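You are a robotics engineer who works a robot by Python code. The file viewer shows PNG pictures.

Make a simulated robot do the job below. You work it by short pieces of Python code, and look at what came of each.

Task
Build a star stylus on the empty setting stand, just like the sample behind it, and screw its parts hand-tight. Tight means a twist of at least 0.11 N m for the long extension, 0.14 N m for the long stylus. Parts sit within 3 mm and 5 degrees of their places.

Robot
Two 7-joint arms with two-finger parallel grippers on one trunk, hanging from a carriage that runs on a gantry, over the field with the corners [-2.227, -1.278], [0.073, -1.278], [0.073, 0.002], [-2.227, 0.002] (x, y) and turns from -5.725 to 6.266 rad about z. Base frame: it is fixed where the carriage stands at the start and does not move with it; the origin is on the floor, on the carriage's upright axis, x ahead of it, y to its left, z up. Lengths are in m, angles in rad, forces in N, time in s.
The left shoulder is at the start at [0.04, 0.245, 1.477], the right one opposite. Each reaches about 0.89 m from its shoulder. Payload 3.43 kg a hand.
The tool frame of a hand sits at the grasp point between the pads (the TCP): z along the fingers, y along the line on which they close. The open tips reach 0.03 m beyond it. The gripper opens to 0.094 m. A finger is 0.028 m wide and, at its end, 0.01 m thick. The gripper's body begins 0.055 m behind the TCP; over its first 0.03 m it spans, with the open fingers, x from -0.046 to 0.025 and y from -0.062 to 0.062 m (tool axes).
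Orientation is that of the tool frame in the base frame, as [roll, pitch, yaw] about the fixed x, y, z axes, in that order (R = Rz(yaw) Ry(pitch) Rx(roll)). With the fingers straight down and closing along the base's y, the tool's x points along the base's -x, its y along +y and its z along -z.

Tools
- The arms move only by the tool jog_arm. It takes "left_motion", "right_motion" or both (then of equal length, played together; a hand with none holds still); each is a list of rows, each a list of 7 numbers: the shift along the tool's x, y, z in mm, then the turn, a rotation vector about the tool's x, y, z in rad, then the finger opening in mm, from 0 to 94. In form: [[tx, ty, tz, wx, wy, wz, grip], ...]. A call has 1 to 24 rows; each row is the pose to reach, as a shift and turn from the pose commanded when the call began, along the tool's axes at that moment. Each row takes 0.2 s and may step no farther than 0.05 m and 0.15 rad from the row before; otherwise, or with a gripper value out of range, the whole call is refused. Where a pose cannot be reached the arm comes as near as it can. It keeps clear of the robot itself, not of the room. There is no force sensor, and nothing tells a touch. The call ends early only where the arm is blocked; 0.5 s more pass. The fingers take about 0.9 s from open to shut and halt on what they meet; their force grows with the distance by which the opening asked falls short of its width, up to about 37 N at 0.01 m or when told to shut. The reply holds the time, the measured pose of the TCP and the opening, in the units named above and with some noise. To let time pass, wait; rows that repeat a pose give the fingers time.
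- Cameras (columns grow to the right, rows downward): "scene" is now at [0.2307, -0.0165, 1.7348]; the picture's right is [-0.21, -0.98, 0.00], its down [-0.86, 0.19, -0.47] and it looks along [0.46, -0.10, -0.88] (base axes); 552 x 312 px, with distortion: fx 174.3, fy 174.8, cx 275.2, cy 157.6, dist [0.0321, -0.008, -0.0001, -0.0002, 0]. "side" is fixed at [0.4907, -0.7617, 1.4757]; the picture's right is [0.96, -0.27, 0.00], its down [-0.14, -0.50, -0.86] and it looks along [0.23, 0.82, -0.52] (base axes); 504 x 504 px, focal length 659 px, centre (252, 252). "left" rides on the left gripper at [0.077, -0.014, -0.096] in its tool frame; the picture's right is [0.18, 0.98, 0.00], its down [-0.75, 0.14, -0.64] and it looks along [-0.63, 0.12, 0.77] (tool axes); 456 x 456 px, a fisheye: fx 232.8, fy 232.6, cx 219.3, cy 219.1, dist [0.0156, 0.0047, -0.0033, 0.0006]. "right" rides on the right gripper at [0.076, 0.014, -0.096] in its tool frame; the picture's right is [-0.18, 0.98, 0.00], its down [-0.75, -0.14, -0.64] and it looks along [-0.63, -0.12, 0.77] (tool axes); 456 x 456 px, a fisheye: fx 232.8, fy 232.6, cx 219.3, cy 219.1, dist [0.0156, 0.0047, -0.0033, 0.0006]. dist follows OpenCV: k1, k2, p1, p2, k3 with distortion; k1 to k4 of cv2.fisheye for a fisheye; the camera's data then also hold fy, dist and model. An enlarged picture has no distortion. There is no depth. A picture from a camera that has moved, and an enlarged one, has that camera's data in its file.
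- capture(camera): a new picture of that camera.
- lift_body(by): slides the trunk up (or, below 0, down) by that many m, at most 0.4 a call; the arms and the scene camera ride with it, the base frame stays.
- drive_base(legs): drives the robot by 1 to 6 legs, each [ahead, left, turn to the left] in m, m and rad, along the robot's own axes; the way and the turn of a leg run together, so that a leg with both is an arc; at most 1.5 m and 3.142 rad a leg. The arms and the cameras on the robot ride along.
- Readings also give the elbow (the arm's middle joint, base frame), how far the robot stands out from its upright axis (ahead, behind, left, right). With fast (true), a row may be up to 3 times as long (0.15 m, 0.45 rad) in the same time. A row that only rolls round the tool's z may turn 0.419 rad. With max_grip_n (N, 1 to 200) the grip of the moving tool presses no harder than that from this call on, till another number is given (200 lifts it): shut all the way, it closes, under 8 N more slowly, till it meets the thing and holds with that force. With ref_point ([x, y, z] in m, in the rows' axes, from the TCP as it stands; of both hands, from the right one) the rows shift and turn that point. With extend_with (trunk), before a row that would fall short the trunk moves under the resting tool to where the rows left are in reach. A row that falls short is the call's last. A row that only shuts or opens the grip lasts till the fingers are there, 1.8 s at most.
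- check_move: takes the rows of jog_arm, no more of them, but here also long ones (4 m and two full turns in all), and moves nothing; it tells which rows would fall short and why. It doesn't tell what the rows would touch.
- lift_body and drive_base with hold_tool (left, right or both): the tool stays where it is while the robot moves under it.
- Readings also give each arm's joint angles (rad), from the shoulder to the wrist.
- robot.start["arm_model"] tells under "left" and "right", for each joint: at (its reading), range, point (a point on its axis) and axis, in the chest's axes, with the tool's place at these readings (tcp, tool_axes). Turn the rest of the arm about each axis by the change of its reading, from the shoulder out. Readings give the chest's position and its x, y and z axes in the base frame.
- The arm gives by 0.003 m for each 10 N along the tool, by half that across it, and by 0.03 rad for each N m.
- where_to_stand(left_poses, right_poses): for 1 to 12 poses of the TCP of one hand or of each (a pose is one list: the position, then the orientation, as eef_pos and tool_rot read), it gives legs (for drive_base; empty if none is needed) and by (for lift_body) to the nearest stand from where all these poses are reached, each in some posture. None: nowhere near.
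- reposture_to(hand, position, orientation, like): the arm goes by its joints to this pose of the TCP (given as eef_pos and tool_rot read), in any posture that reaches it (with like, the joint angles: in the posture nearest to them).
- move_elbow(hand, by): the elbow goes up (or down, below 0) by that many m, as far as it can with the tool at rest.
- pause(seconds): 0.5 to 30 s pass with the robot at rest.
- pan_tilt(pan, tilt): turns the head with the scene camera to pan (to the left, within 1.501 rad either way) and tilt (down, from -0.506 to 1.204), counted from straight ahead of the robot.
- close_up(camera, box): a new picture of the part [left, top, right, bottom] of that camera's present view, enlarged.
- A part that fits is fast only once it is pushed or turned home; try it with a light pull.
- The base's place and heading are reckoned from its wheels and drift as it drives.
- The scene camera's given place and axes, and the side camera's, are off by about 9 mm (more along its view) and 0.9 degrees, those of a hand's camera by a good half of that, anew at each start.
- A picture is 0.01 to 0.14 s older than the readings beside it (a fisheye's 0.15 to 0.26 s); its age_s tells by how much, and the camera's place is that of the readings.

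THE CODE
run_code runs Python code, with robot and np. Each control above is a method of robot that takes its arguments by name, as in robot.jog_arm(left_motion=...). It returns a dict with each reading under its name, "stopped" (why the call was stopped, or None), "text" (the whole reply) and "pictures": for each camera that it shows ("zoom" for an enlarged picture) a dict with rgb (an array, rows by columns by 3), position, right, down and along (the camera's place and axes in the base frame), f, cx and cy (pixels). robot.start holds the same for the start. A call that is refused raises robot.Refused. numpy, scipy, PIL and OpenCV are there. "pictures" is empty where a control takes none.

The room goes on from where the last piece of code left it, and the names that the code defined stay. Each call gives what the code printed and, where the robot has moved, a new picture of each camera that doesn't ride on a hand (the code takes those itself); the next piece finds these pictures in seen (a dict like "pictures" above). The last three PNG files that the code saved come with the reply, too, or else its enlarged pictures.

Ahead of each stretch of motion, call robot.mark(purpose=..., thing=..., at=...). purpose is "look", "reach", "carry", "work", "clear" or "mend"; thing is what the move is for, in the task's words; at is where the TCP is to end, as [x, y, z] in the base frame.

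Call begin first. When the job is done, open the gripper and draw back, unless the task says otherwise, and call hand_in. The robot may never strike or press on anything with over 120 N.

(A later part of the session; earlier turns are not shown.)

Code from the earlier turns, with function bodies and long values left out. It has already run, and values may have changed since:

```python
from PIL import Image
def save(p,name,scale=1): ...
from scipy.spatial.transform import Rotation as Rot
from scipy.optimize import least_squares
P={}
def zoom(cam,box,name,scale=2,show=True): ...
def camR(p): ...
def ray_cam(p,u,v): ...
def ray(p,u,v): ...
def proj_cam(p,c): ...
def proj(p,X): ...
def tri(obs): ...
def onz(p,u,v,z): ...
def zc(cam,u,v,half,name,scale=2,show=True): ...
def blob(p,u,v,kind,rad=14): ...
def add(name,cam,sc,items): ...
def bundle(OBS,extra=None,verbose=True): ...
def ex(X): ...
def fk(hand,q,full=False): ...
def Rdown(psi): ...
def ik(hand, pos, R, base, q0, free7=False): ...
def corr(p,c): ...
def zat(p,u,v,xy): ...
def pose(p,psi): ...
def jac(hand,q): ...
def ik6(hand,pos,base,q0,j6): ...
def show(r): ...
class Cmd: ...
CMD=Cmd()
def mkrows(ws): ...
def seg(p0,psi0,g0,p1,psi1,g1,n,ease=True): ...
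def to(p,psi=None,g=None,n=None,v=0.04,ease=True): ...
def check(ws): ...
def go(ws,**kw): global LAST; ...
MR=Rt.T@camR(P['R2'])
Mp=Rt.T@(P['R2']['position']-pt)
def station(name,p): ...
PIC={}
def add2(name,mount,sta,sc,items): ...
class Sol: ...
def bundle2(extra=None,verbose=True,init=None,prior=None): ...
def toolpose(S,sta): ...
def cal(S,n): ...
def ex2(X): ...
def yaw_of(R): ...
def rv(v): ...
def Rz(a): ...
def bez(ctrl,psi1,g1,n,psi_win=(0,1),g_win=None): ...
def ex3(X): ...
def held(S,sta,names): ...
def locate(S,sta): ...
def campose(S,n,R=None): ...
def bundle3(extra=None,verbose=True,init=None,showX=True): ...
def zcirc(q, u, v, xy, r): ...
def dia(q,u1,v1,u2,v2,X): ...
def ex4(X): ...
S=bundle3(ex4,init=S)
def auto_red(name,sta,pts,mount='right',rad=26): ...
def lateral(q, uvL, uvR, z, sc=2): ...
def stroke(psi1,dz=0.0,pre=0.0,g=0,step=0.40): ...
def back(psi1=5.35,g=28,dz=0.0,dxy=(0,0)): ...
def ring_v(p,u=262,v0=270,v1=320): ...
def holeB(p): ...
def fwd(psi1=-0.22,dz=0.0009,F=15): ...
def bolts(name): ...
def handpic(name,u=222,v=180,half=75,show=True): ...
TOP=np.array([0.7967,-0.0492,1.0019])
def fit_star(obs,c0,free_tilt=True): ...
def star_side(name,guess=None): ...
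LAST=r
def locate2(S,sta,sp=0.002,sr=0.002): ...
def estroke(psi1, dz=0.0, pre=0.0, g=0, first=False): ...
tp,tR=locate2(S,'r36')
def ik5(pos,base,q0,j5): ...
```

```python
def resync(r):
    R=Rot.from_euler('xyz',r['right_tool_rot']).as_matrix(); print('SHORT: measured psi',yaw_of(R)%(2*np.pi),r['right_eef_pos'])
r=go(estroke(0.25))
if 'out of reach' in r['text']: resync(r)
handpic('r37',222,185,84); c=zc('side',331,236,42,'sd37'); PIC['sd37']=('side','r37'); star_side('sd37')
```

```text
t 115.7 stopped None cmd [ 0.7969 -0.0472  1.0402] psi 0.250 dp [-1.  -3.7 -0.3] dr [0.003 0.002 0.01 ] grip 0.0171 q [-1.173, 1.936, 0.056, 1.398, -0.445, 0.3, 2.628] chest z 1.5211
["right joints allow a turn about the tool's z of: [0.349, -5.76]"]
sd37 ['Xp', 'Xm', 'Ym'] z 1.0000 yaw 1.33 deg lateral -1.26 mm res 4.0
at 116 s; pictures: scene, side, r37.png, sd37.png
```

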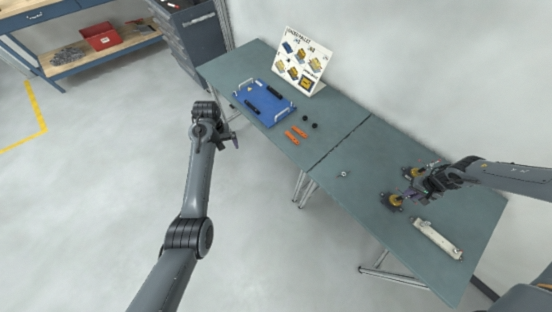

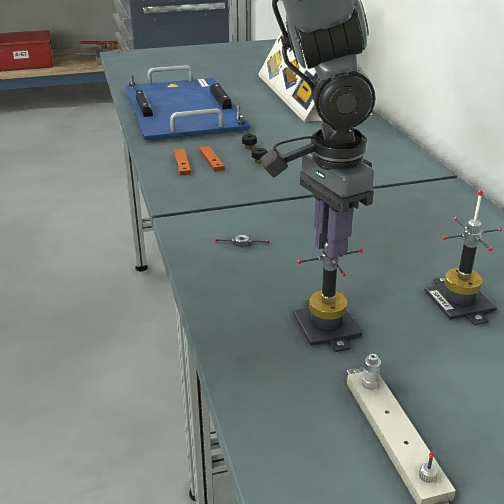

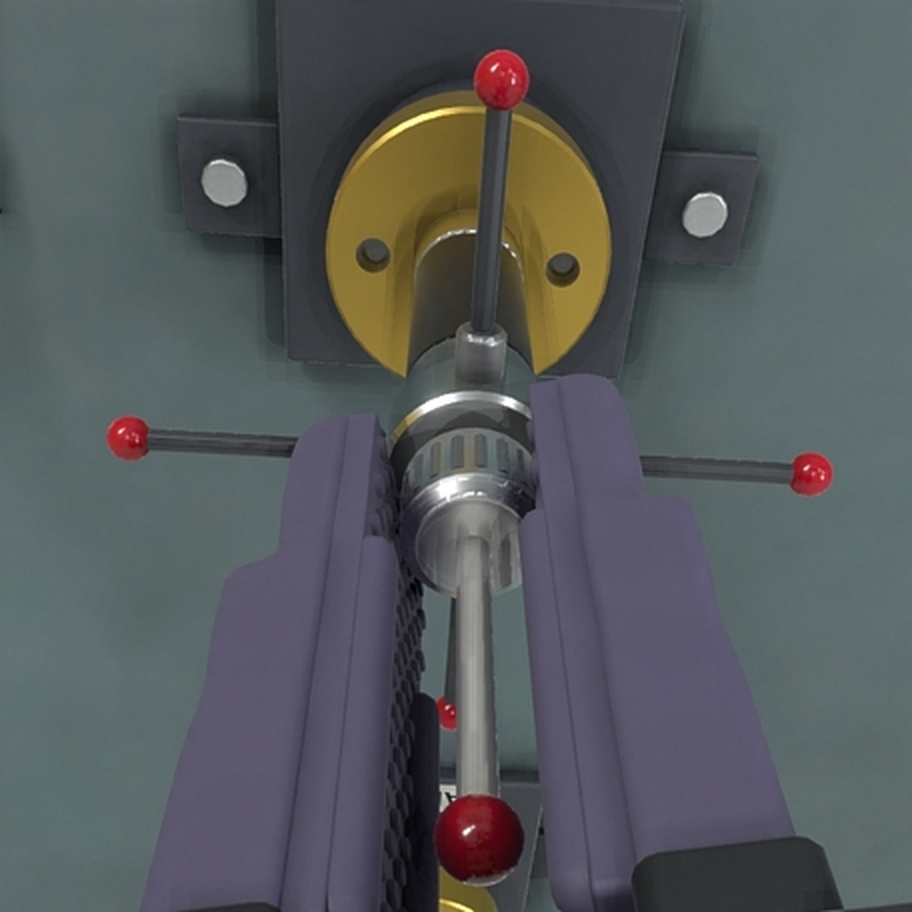

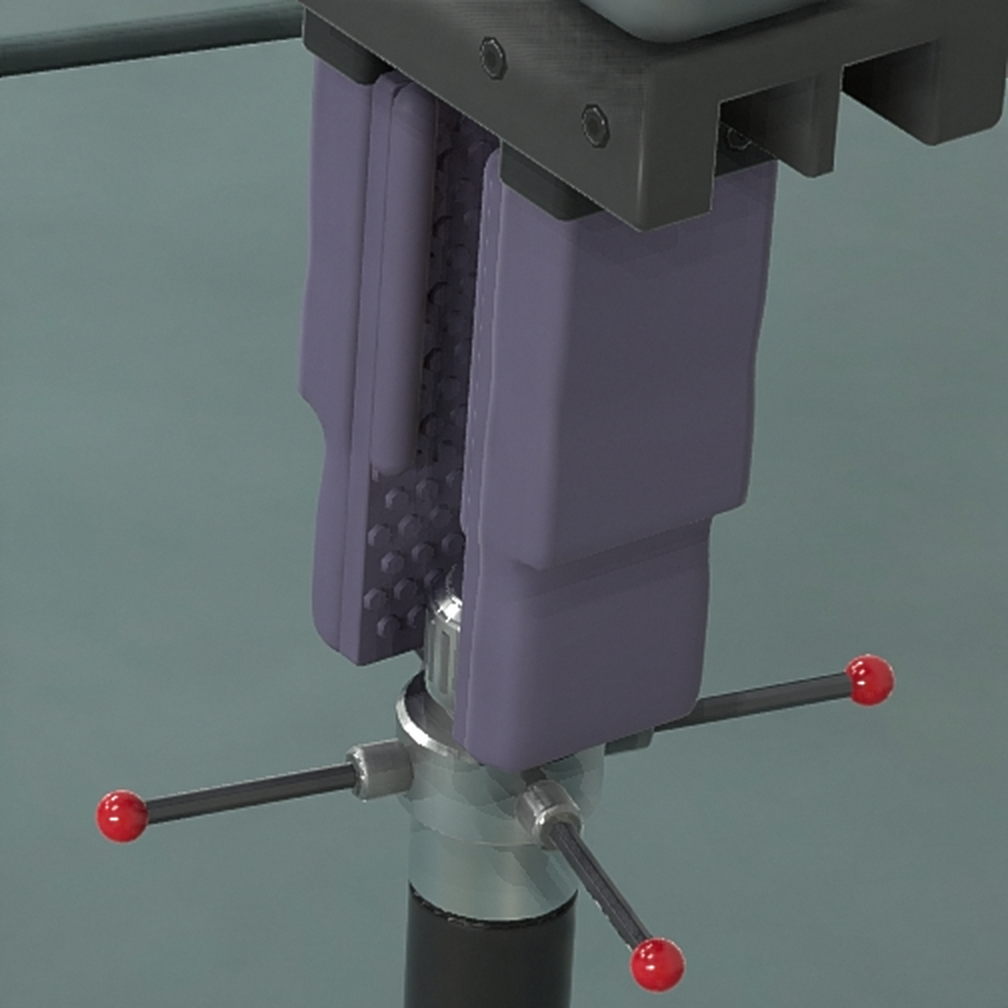

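```python
robot.mark(purpose='mend',thing='long stylus',at=[float(TOP[0]),float(TOP[1]),1.041])
go([(CMD.p.copy(),CMD.psi,36)])
c=zc('side',331,236,42,'sd38',show=False); PIC['sd38']=('side',None); star_side('sd38')
r=robot.lift_body(by=-0.09,hold_tool='right'); LAST=r; show(r); print('dp',(np.array(r['right_eef_pos'])-CMD.p)*1000,yaw_of(Rot.from_euler('xyz',r['right_tool_rot']).as_matrix())); print(r['text'])
handpic('r39',222,185,84); c=zc('side',331,236,42,'sd39'); PIC['sd39']=('side','r39'); star_side('sd39')
```

```text
t 116.7 stopped None cmd [ 0.7969 -0.0472  1.0402] psi 0.250 dp [-0.3 -2.9  2.3] dr [-0.003 -0.003 -0.001] grip 0.0359 q [-1.166, 1.937, 0.054, 1.405, -0.454, 0.288, 2.637] chest z 1.5212
["right joints allow a turn about the tool's z of: [0.349, -5.76]"]
sd38 ['Xp', 'Xm', 'Ym'] z 1.0011 yaw 0.84 deg lateral 0.10 mm res 0.3
{'stopped': None, 'clock': 118.8, 'right_eef_pos': [0.797, -0.0504, 1.0422], 'right_tool_rot': [-3.138, 0.002, -2.893], 'right_grip_width': 0.0359, 'right_joint angles': [-0.562, 1.937, -0.326, 1.569, -0.654, 0.305, 2.573], 'right_elbow': [0.6275, -0.1767, 1.5113], 'robot x, y, heading': [0.0732, -0.0041, 1.051], 'chest position': [0.0739, -0.0009, 1.4318]}
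dp [ 0.1 -3.2  2. ] 0.24859265358979343
clock: 118.8
left_eef_pos: [0.2958, 0.6215, 1.0972]
left_tool_rot: [-3.141, 0.002, -2.091]
left_grip_width: 0.094
left_joint angles: [0.801, -0.152, -0.141, 1.028, -0.01, -1.84, 0.218]
left_elbow: [0.0556, 0.3537, 1.2205]
right_eef_pos: [0.797, -0.0504, 1.0422]
right_tool_rot: [-3.138, 0.002, -2.893]
right_grip_width: 0.0359
right_joint angles: [-0.562, 1.937, -0.326, 1.569, -0.654, 0.305, 2.573]
right_elbow: [0.6275, -0.1767, 1.5113]
trunk travel left (down, up): [-0.582, 0.199]
robot x, y, heading: [0.0732, -0.0041, 1.051]
stands out: [0.696, 0.094, 0.312, 0.703]
chest position: [0.0739, -0.0009, 1.4318]
chest axes: [[0.4967, 0.8679, 0.0], [-0.8679, 0.4967, 0.0], [0.0, 0.0, 1.0]]
head pan, tilt: [-0.215, 1.079]
sd39 ['Xp', 'Xm', 'Ym'] z 1.0011 yaw 0.83 deg lateral 0.10 mm res 0.3
at 119 s; pictures: scene, side, r39.png, sd39.png
```

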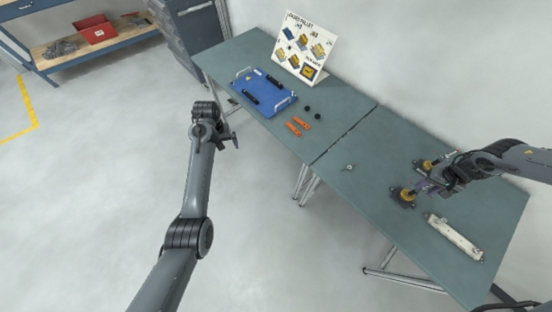

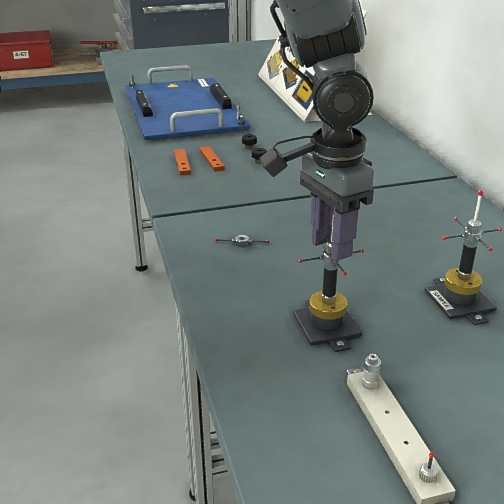

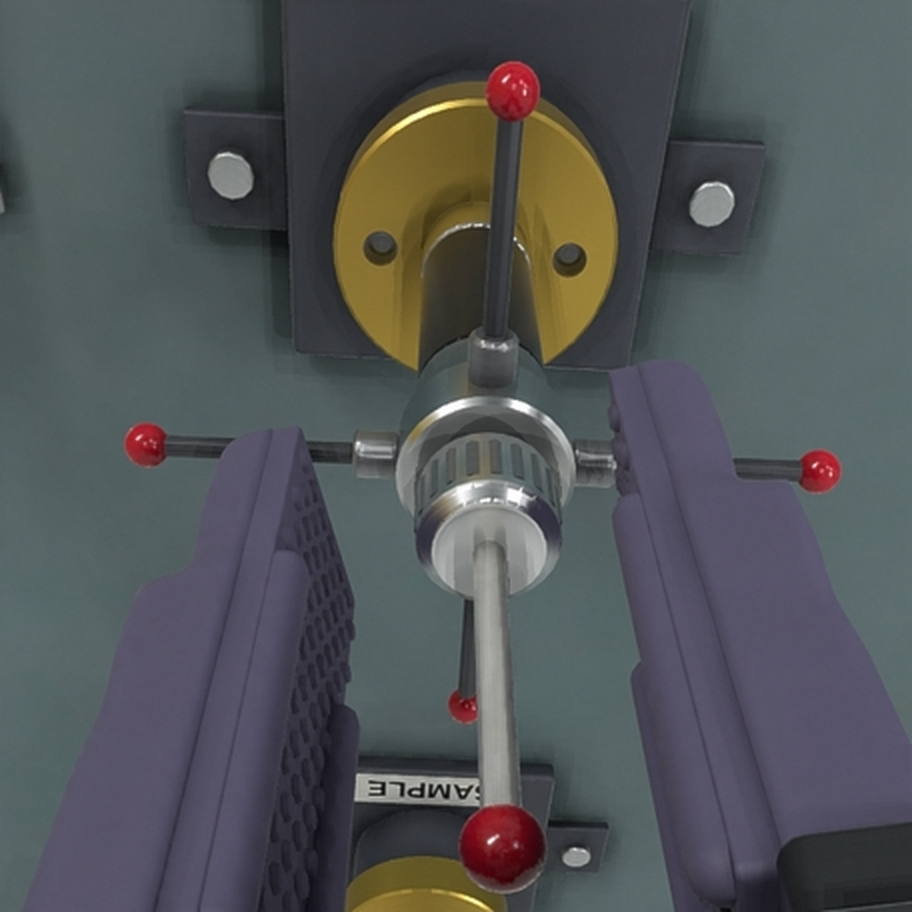

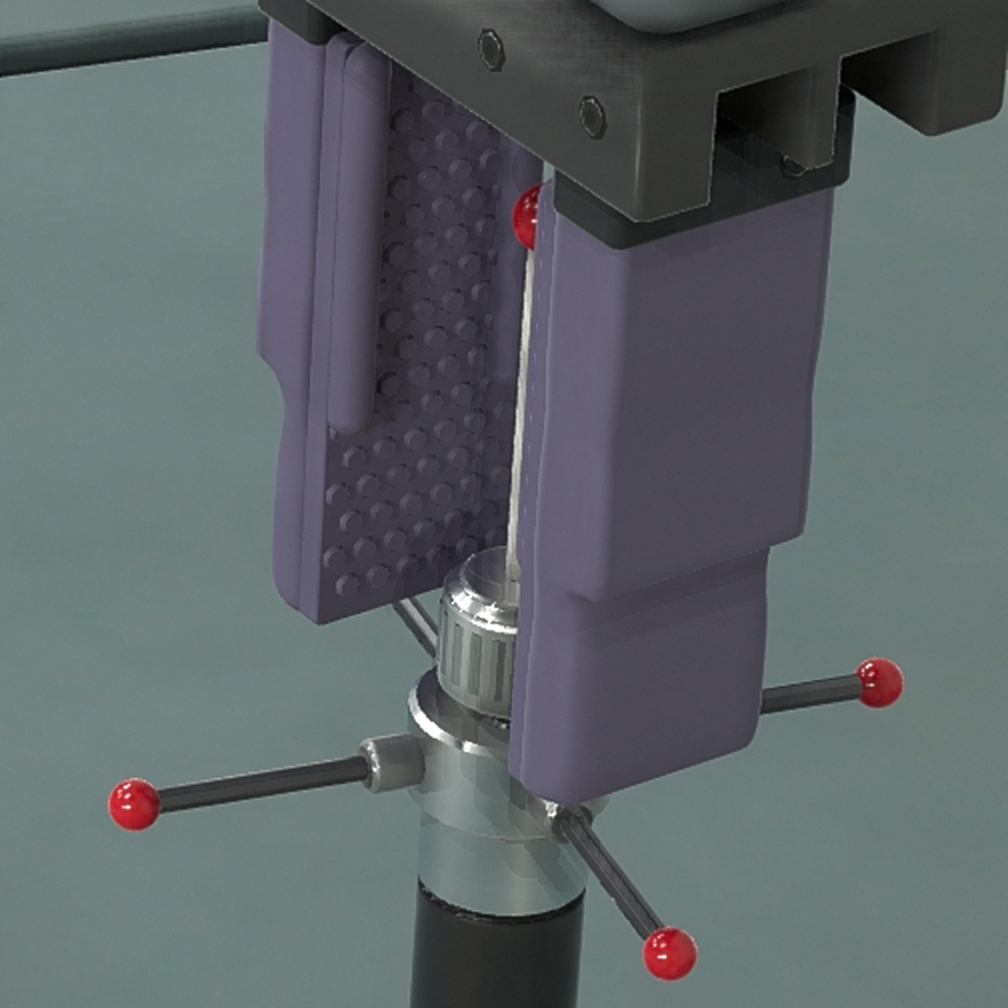

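```python
add2('r39','right','r39',2,[('bR',230.5,176),('bL',712,204.5),('hB',380.5,248.5),('hA',569,259.5)])
add2('sd39','side','r39',2,[('T_b2',490.5,50),('T_b3',592,117.5)])
tp,tR=locate2(S,'r39'); print('tool',tp,yaw_of(tR),tR[:,2],'axis-tool',(TOP-tp)[:2]*1000)
qh=cal(S,'r39'); qs=cal(S,'sd39')
o,d=ray(qh,503/2,847.5/2); zb_=zat(qh,503/2,847.5/2,TOP[:2]); print('ball z by hand cam',zb_,'side',zat(qs,547/2,218/2,TOP[:2]),'sample',S.X['mT'][2],'ball xy',onz(qh,503/2,847.5/2,1.0695))
print('head bottom',zcirc(qs,500/2,716/2,TOP[:2],0.009))
```

```text
locate r39 [-0.0007 -0.0011  0.001   0.0001 -0.0005  0.    ] res [ 0.7  0.5  0.3  0.6 -1.  -0.5 -0.1 -0.5  0.2  0.2 -0.1 -0.1]
tool [ 0.7949 -0.0512  1.0432] 0.2493456768999621 [ 0.0035 -0.0016 -1.    ] axis-tool [1.7597 1.9573]
ball z by hand cam 1.0689935118714595 side 1.0692641240175353 sample 1.0670691217088892 ball xy [ 0.7961 -0.0492  1.0695]
head bottom 1.010125849039955
at 119 s; pictures: none, as the robot has not moved
```

```python
robot.mark(purpose='work',thing='long stylus',at=[float(TOP[0]),float(TOP[1]),1.039])
def eback(psi1=5.4,g=28,d=(0,0,0),opened=False):
    ws=estroke(psi1,g=g); n=len(ws)
    ws=[(CMD.p+np.array(d)*min(1,(i+1)/(n-2)),psi,g) for i,(p,psi,_) in enumerate(ws)]
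    return ws if opened else [(CMD.p.copy(),CMD.psi,g)]+ws
try: r=go(eback(5.4,28,(0.0015,0.0016,-0.0012),opened=True))
except robot.Refused as e:
    print('refused',e)
    p=CMD.p+[0.0015,0.0016,-0.0012]; ws=[(p,CMD.psi+0.14,28)]; ps=CMD.psi; CMD.psi+=0.14; ws+=[(p,psi,28) for _,psi,_ in estroke(5.4)]; CMD.psi=ps; r=go(ws)
if 'out of reach' in r['text']: resync(r)
handpic('r40',222,185,84); c=zc('side',331,236,42,'sd40'); PIC['sd40']=('side','r40'); star_side('sd40')
```

```text
t 122.1 stopped None cmd [ 0.7984 -0.0456  1.039 ] psi 5.400 dp [-1.2 -3.5  1.5] dr [-0.005 -0.003 -0.001] grip 0.028 q [-0.859, 2.297, -0.555, 1.607, -0.023, 0.41, -2.187] chest z 1.4301
["right joints allow a turn about the tool's z of: [5.76, -1.047]"]
sd40 ['Xp', 'Xm', 'Ym'] z 1.0011 yaw 0.87 deg lateral 0.08 mm res 0.3
at 122 s; pictures: scene, side, r40.png, sd40.png
```

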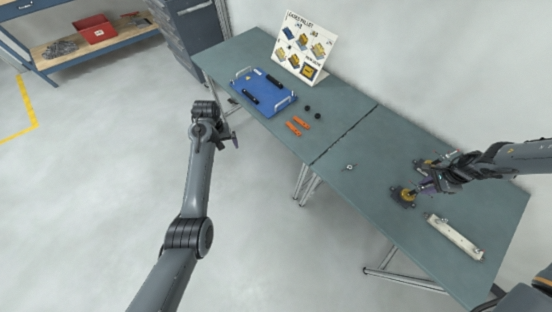

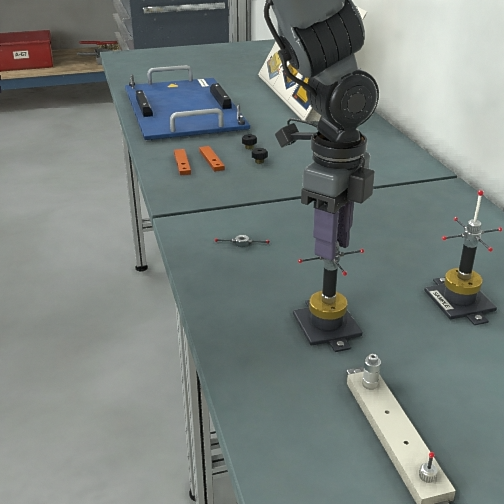

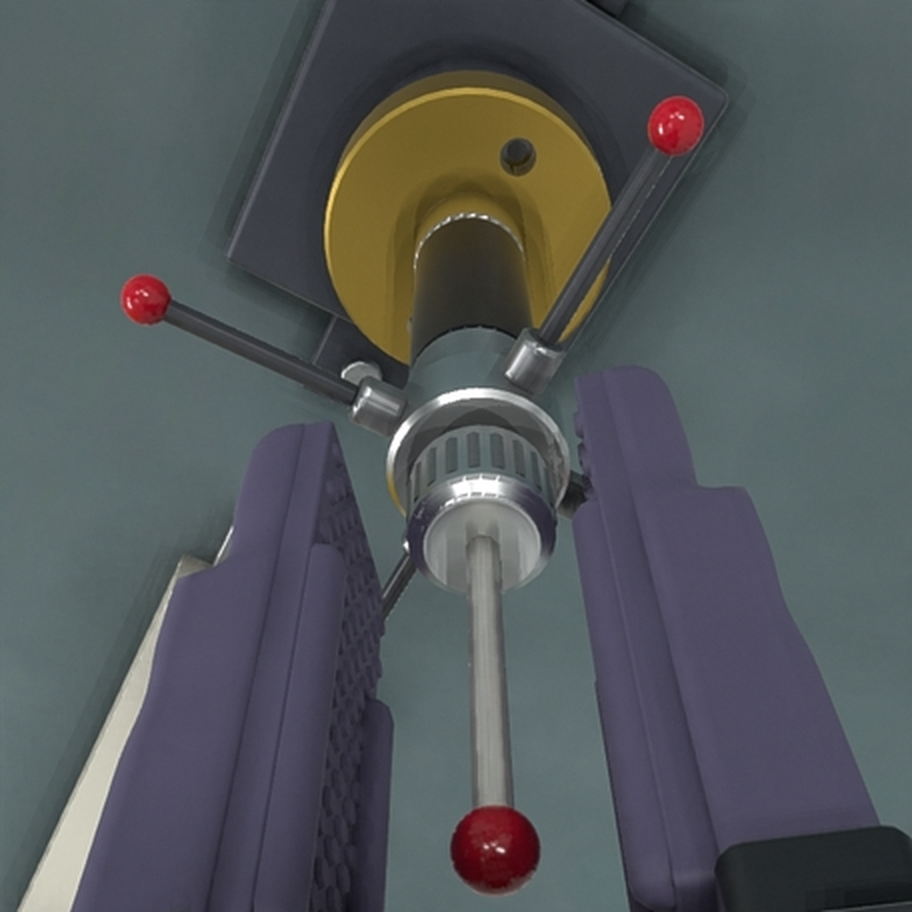

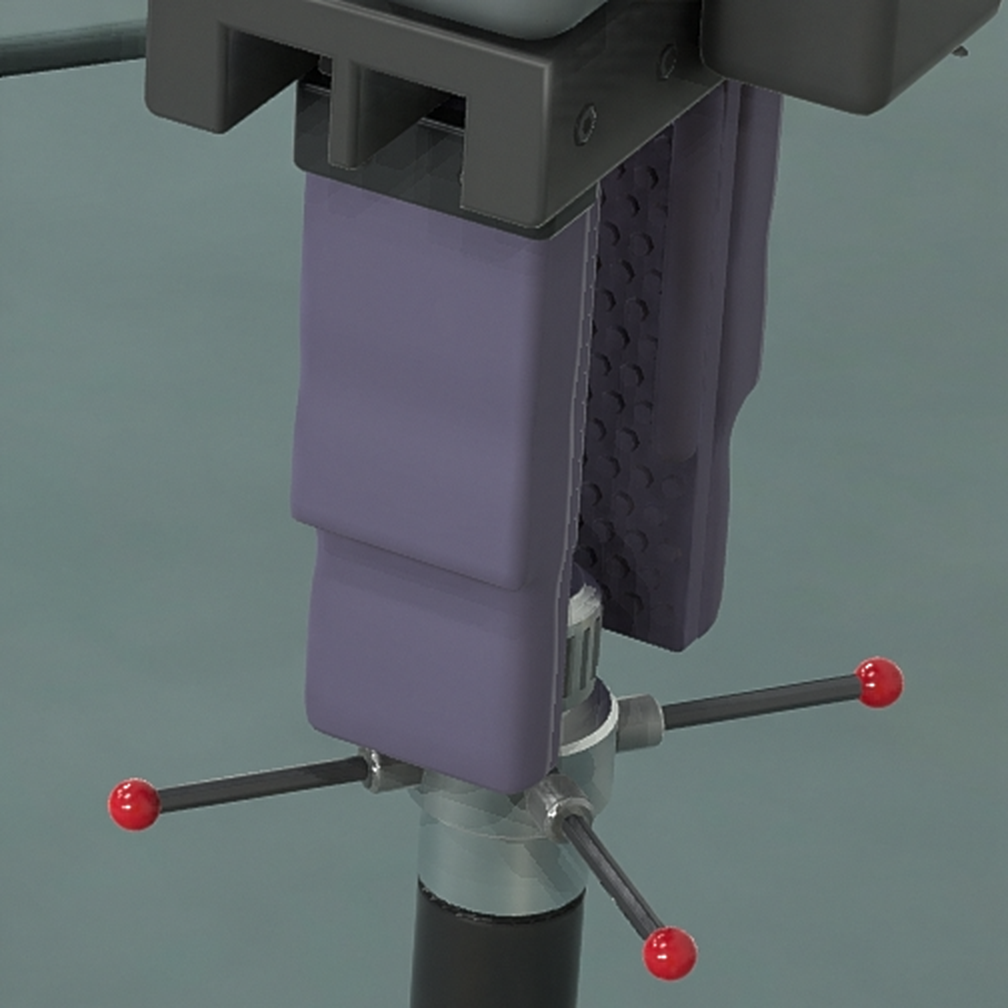

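```python
add2('r40','right','r40',2,[('hA',518,157)]); add2('sd40','side','r40',2,[('T_c3',586,124),('T_c2',668.5,61)])
tp,tR=locate2(S,'r40'); print('tool',tp,yaw_of(tR),tR[:,2],'axis-tool',(TOP-tp)[:2]*1000,'tips above hub',(tp[2]-0.0302-1.0068)*1000)
def ball_tool(name,guess=(242,425)):
    u,v,rr=blob(P[name],guess[0],guess[1],'red',34); c=S.M['right']; R=MR@rv(c[3:]); o=Mp+MR@c[:3]
    return u,v,rr,o,R@ray_cam(P[name],u,v)
for n in ('r33','r35','r36','r37','r39','r40'):
    u,v,rr,o,d=ball_tool(n); print(n,round(u,1),round(v,1),round(rr,1),'ball in tool at z=-27.5:',(o+d*(-0.0275-o[2])/d[2])*1000)
```

```text
locate r40 [-0.0004 -0.0009  0.0003  0.0001  0.0014  0.0003] res [-0.4 -0.3  0.   0.2 -0.3 -0.1]
tool [ 0.796  -0.0501  1.0415] -0.8845455420669007 [ 0.0001 -0.0017 -1.    ] axis-tool [0.655  0.9411] tips above hub 4.530186241622491
r33 241.3 424.3 21.4 ball in tool at z=-27.5: [ -0.1273  -0.0377 -27.5   ]
r35 241.6 423.8 21.4 ball in tool at z=-27.5: [  0.0112   0.0415 -27.5   ]
r36 241.4 425.2 21.7 ball in tool at z=-27.5: [ -0.3553  -0.0566 -27.5   ]
r37 238.1 417.4 20.6 ball in tool at z=-27.5: [  1.7646  -0.2863 -27.5   ]
r39 249.6 421.5 19.9 ball in tool at z=-27.5: [  0.3572   1.4993 -27.5   ]
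r40 247.4 424.0 21.8 ball in tool at z=-27.5: [ -0.231    1.0138 -27.5   ]
at 122 s; pictures: none, as the robot has not moved
```

```python
def efwd(psi1,d=(0,0,0),dz=0.00072,F=15):
    p0=CMD.p.copy(); CMD.p=p0+np.array(d); ws=[(CMD.p.copy(),CMD.psi,CMD.g)] if np.linalg.norm(d)>0 else []
    ws+=estroke(psi1,dz=dz,first=True); CMD.p=p0
    r=go(ws,max_grip_n=F)
    if 'out of reach' in r['text']: resync(r)
    return r
r=efwd(-0.05,d=(0.0005,0.0007,0))
handpic('r41',222,185,84); c=zc('side',331,236,42,'sd41'); PIC['sd41']=('side','r41'); star_side('sd41')
```

```text
t 127.2 stopped None cmd [ 0.7989 -0.0449  1.0383] psi -0.050 dp [-0.5 -3.4  1.2] dr [-0.005 -0.003 -0.003] grip 0.017 q [-0.161, 1.602, -0.29, 1.473, -1.129, 0.068, 2.592] chest z 1.4306
["right joints allow a turn about the tool's z of: [0.349, -6.283]"]
sd41 ['Xp', 'Xm', 'Ym'] z 1.0017 yaw 0.38 deg lateral -0.44 mm res 0.9
at 127 s; pictures: scene, side, r41.png, sd41.png
```

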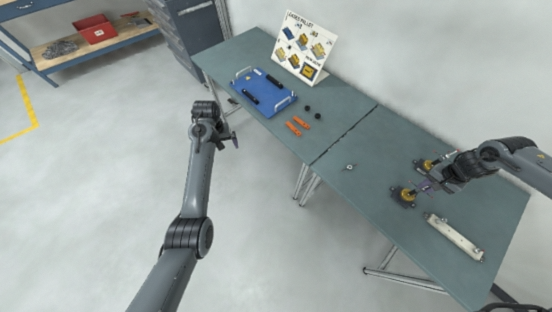

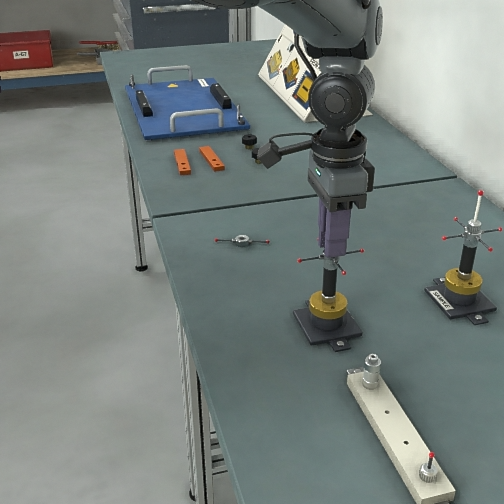

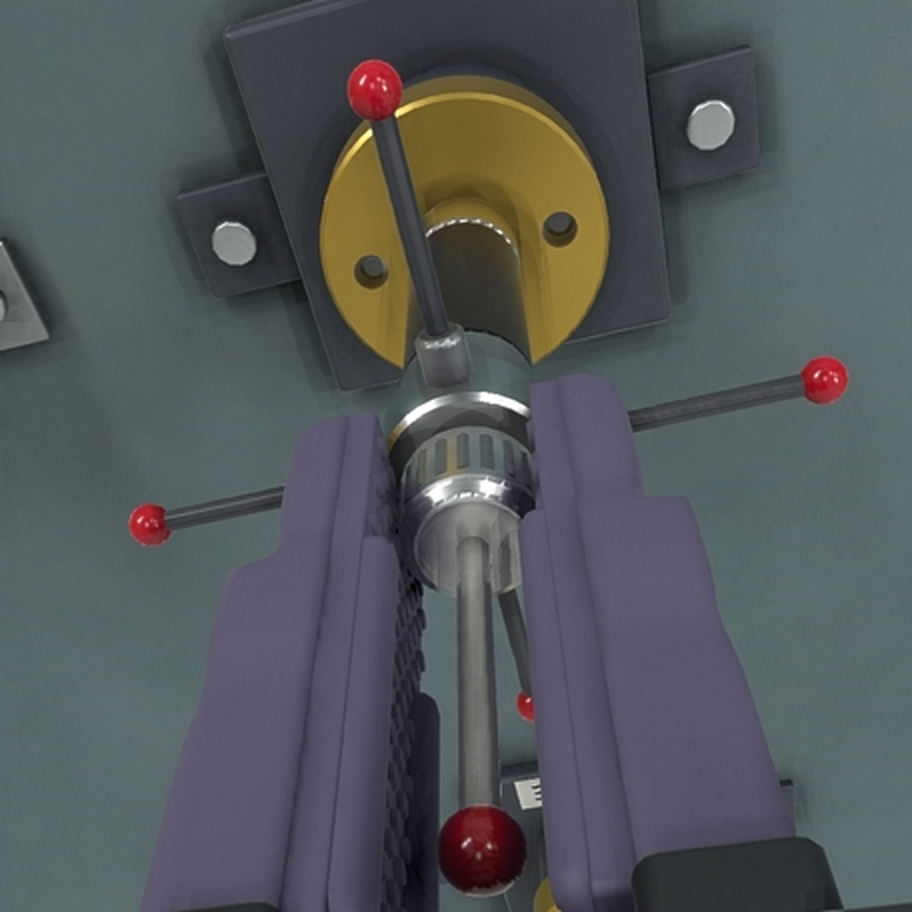

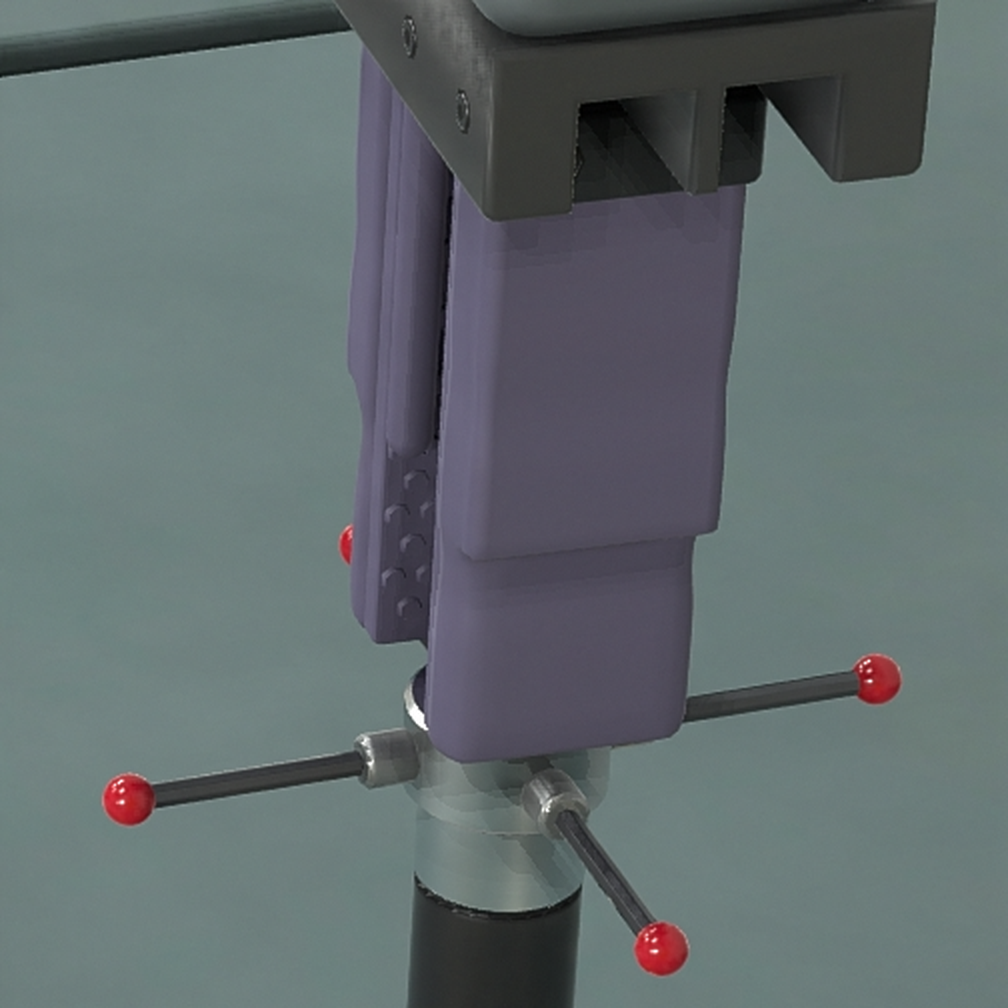

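```python
r=go(eback(5.35,28,(0,0,-0.0006)))
if 'out of reach' in r['text']: resync(r)
handpic('r42',222,185,84); c=zc('side',331,236,42,'sd42'); PIC['sd42']=('side','r42'); star_side('sd42')
u,v,rr,o,d=ball_tool('r42'); print(u,v,rr,(o+d*(-0.0275-o[2])/d[2])*1000)
```

```text
t 131.2 stopped None cmd [ 0.7989 -0.0449  1.0377] psi 5.350 dp [-0.3 -2.3  2.5] dr [-0.006  0.005 -0.   ] grip 0.028 q [-0.838, 2.272, -0.531, 1.597, -0.075, 0.424, -2.168] chest z 1.4295
["right joints allow a turn about the tool's z of: [5.76, -1.222]"]
sd42 ['Xp', 'Xm', 'Ym'] z 1.0014 yaw 0.38 deg lateral -0.16 mm res 0.3
240.90383299110198 417.72381930184804 21.565035212457182 [  1.6      0.1822 -27.5   ]
at 131 s; pictures: scene, side, r42.png, sd42.png
```

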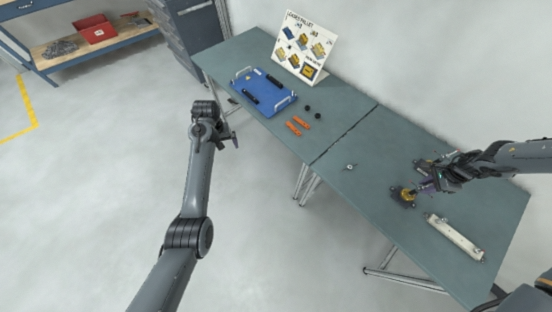

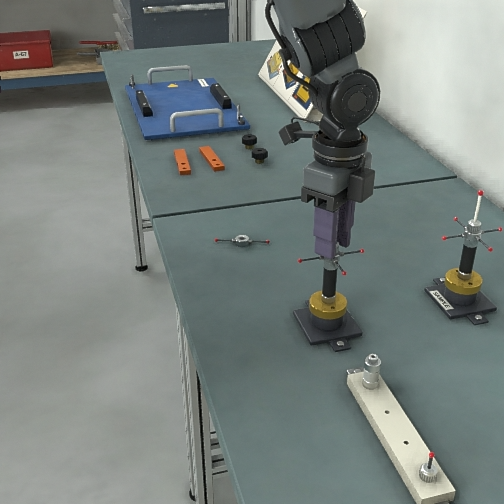

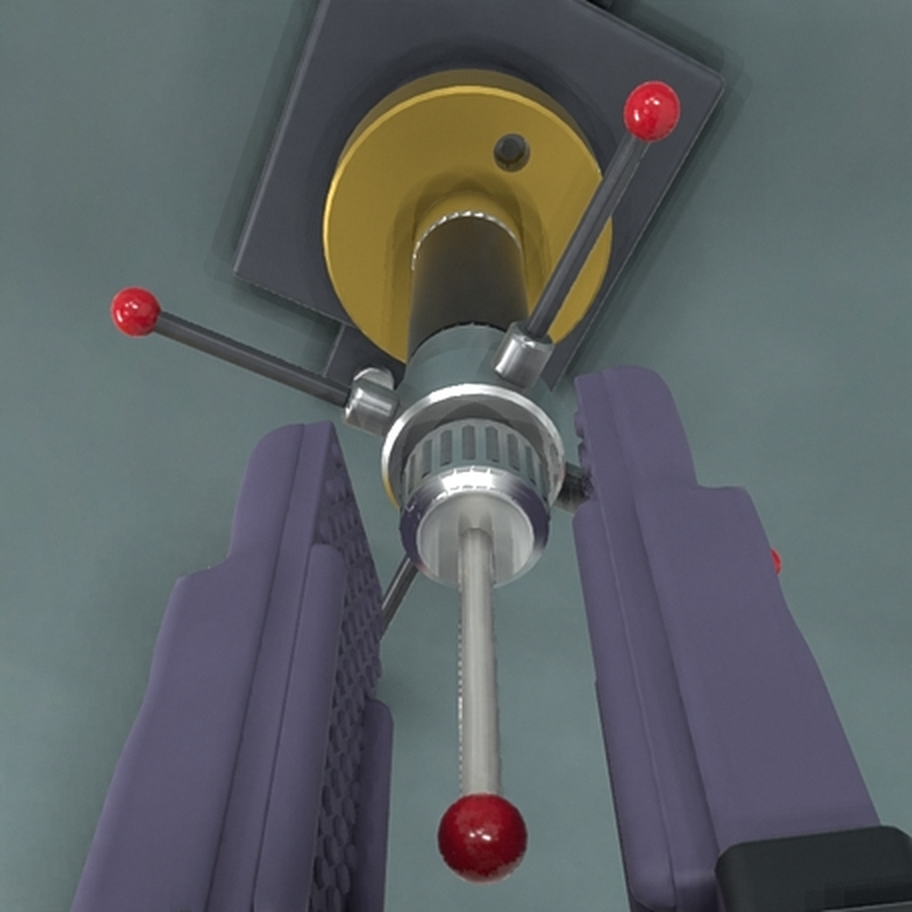

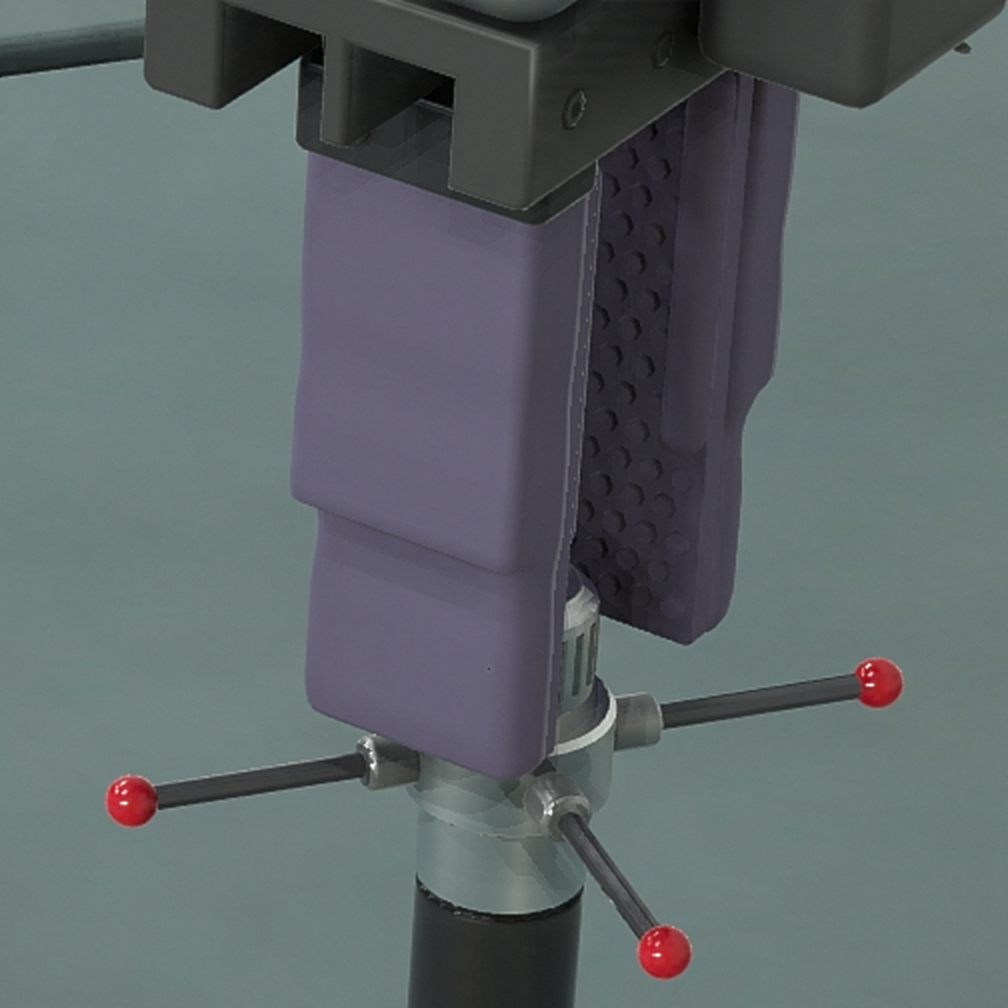

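```python
add2('r42','right','r42',2,[('hA',511,153)]); add2('sd42','side','r42',2,[('T_c3',574,108),('T_c2',663,49)])
tp,tR=locate2(S,'r42'); print('tool',tp,yaw_of(tR),tR[:,2],'axis-tool',(TOP-tp)[:2]*1000,'tips above hub',(tp[2]-0.0302-1.0068)*1000)
qh=cal(S,'r42'); print('ball z',zat(qh,u,v,TOP[:2]),'r40:',zat(cal(S,'r40'),247.4,424.0,TOP[:2]))
c=zc('side',327,290,42,'sd42b'); print(ring_v(c),holeB(c),'seated were',ring_v(P['sd20']),holeB(P['sd20']))
```

```text
locate r42 [-0.0009 -0.0024  0.0011 -0.0003  0.001   0.0002] res [-0.3 -0.1 -0.1  0.5 -0.  -0.4]
tool [ 0.7969 -0.0497  1.0427] -0.9325234239715795 [-0.0047 -0.0027 -1.    ] axis-tool [-0.1732  0.5307] tips above hub 5.717913187456292
ball z 1.0693024890289295 r40: 1.0694608247651014
296.2643490433971 (np.float64(286.59141274238226), np.float64(358.4252077562327)) seated were 297.4240451388889 (np.float64(287.0677233429395), np.float64(359.9034582132565))
at 131 s; pictures: sd42b.png
```

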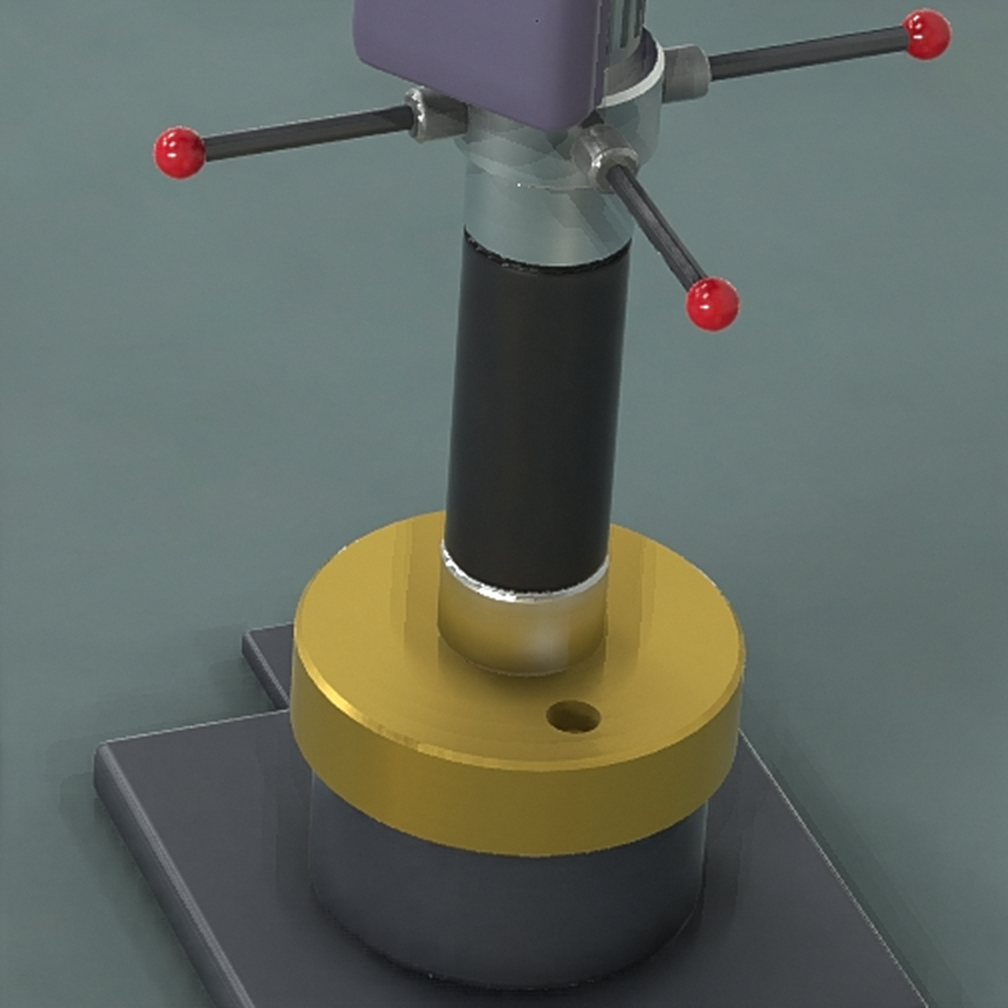

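```python
def strip(names,box=(255,270,335,400),k=5,fn='strip.png'):
    ims=[Image.fromarray(P[n]['rgb']).crop(box).resize(((box[2]-box[0])*k,(box[3]-box[1])*k),Image.LANCZOS) for n in names]
    W=Image.new('RGB',(sum(i.width for i in ims),ims[0].height)); x=0
    for i in ims: W.paste(i,(x,0)); x+=i.width
    W.save(fn)
strip(['sd36','sd40','sd42'])
```

```text
at 131 s; pictures: strip.png
```

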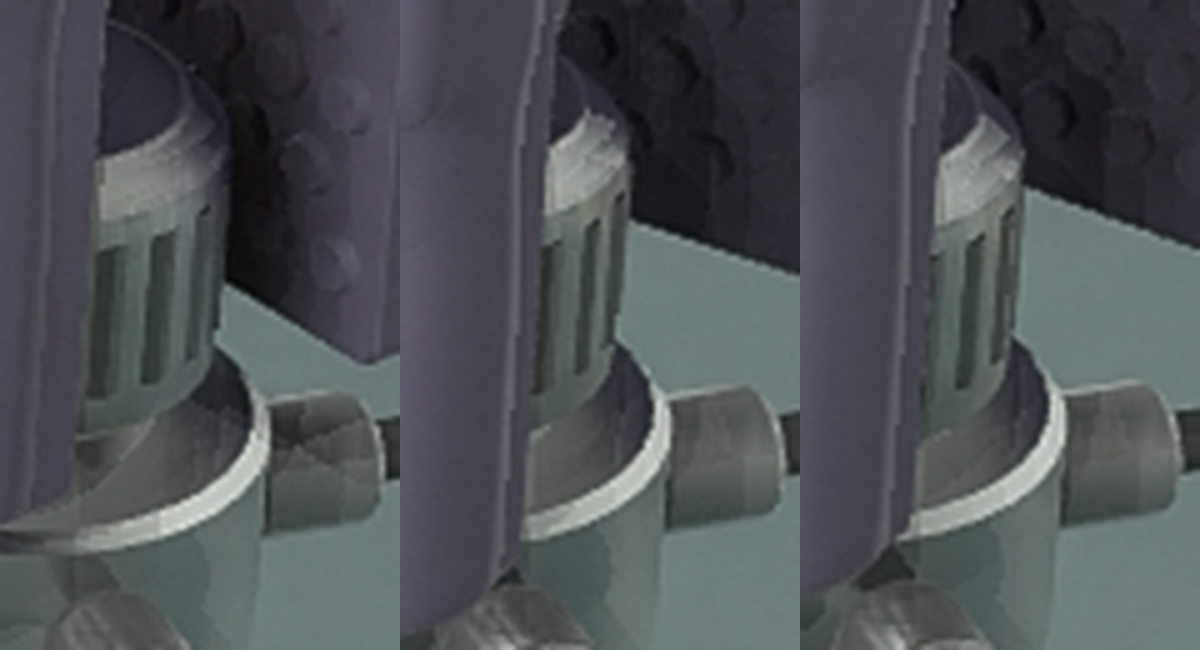

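```python
r=efwd(-0.15,d=(-0.0001,0.0002,-0.001),dz=0.001)
c=zc('side',331,236,42,'sd43',show=False); PIC['sd43']=('side',None); star_side('sd43')
if 'out of reach' not in r['text']:
    r=go(eback(5.35,28,(0,0,0)))
    if 'out of reach' in r['text']: resync(r)
    handpic('r44',222,185,84); c=zc('side',331,236,42,'sd44'); PIC['sd44']=('side','r44'); star_side('sd44')
    u,v,rr,o,d=ball_tool('r44'); print(u,v,rr,(o+d*(-0.0275-o[2])/d[2])*1000)
    strip(['sd40','sd42','sd44'])
```

```text
t 135.8 stopped None cmd [ 0.7988 -0.0447  1.0357] psi -0.150 dp [-0.6 -3.6  2. ] dr [-0.002  0.002  0.002] grip 0.0168 q [-0.15, 1.606, -0.3, 1.47, -1.129, 0.08, 2.684] chest z 1.4266
["right joints allow a turn about the tool's z of: [0.175, -6.283]"]
sd43 ['Xp', 'Xm', 'Ym'] z 1.0012 yaw 0.06 deg lateral 0.16 mm res 0.3
t 139.8 stopped None cmd [ 0.7988 -0.0447  1.0357] psi 5.350 dp [-1.3 -2.2  1.6] dr [-0.008  0.    -0.   ] grip 0.0281 q [-0.742, 2.152, -0.438, 1.59, -0.305, 0.398, -2.307] chest z 1.4268
["right joints allow a turn about the tool's z of: [5.934, -1.222]"]
sd44 ['Xp', 'Xm', 'Ym'] z 1.0010 yaw 0.12 deg lateral 0.06 mm res 0.4
236.57238605898124 430.5797587131367 21.792621462004423 [ -1.6273  -1.1398 -27.5   ]
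at 140 s; pictures: scene, side, r44.png, sd44.png, strip.png
```

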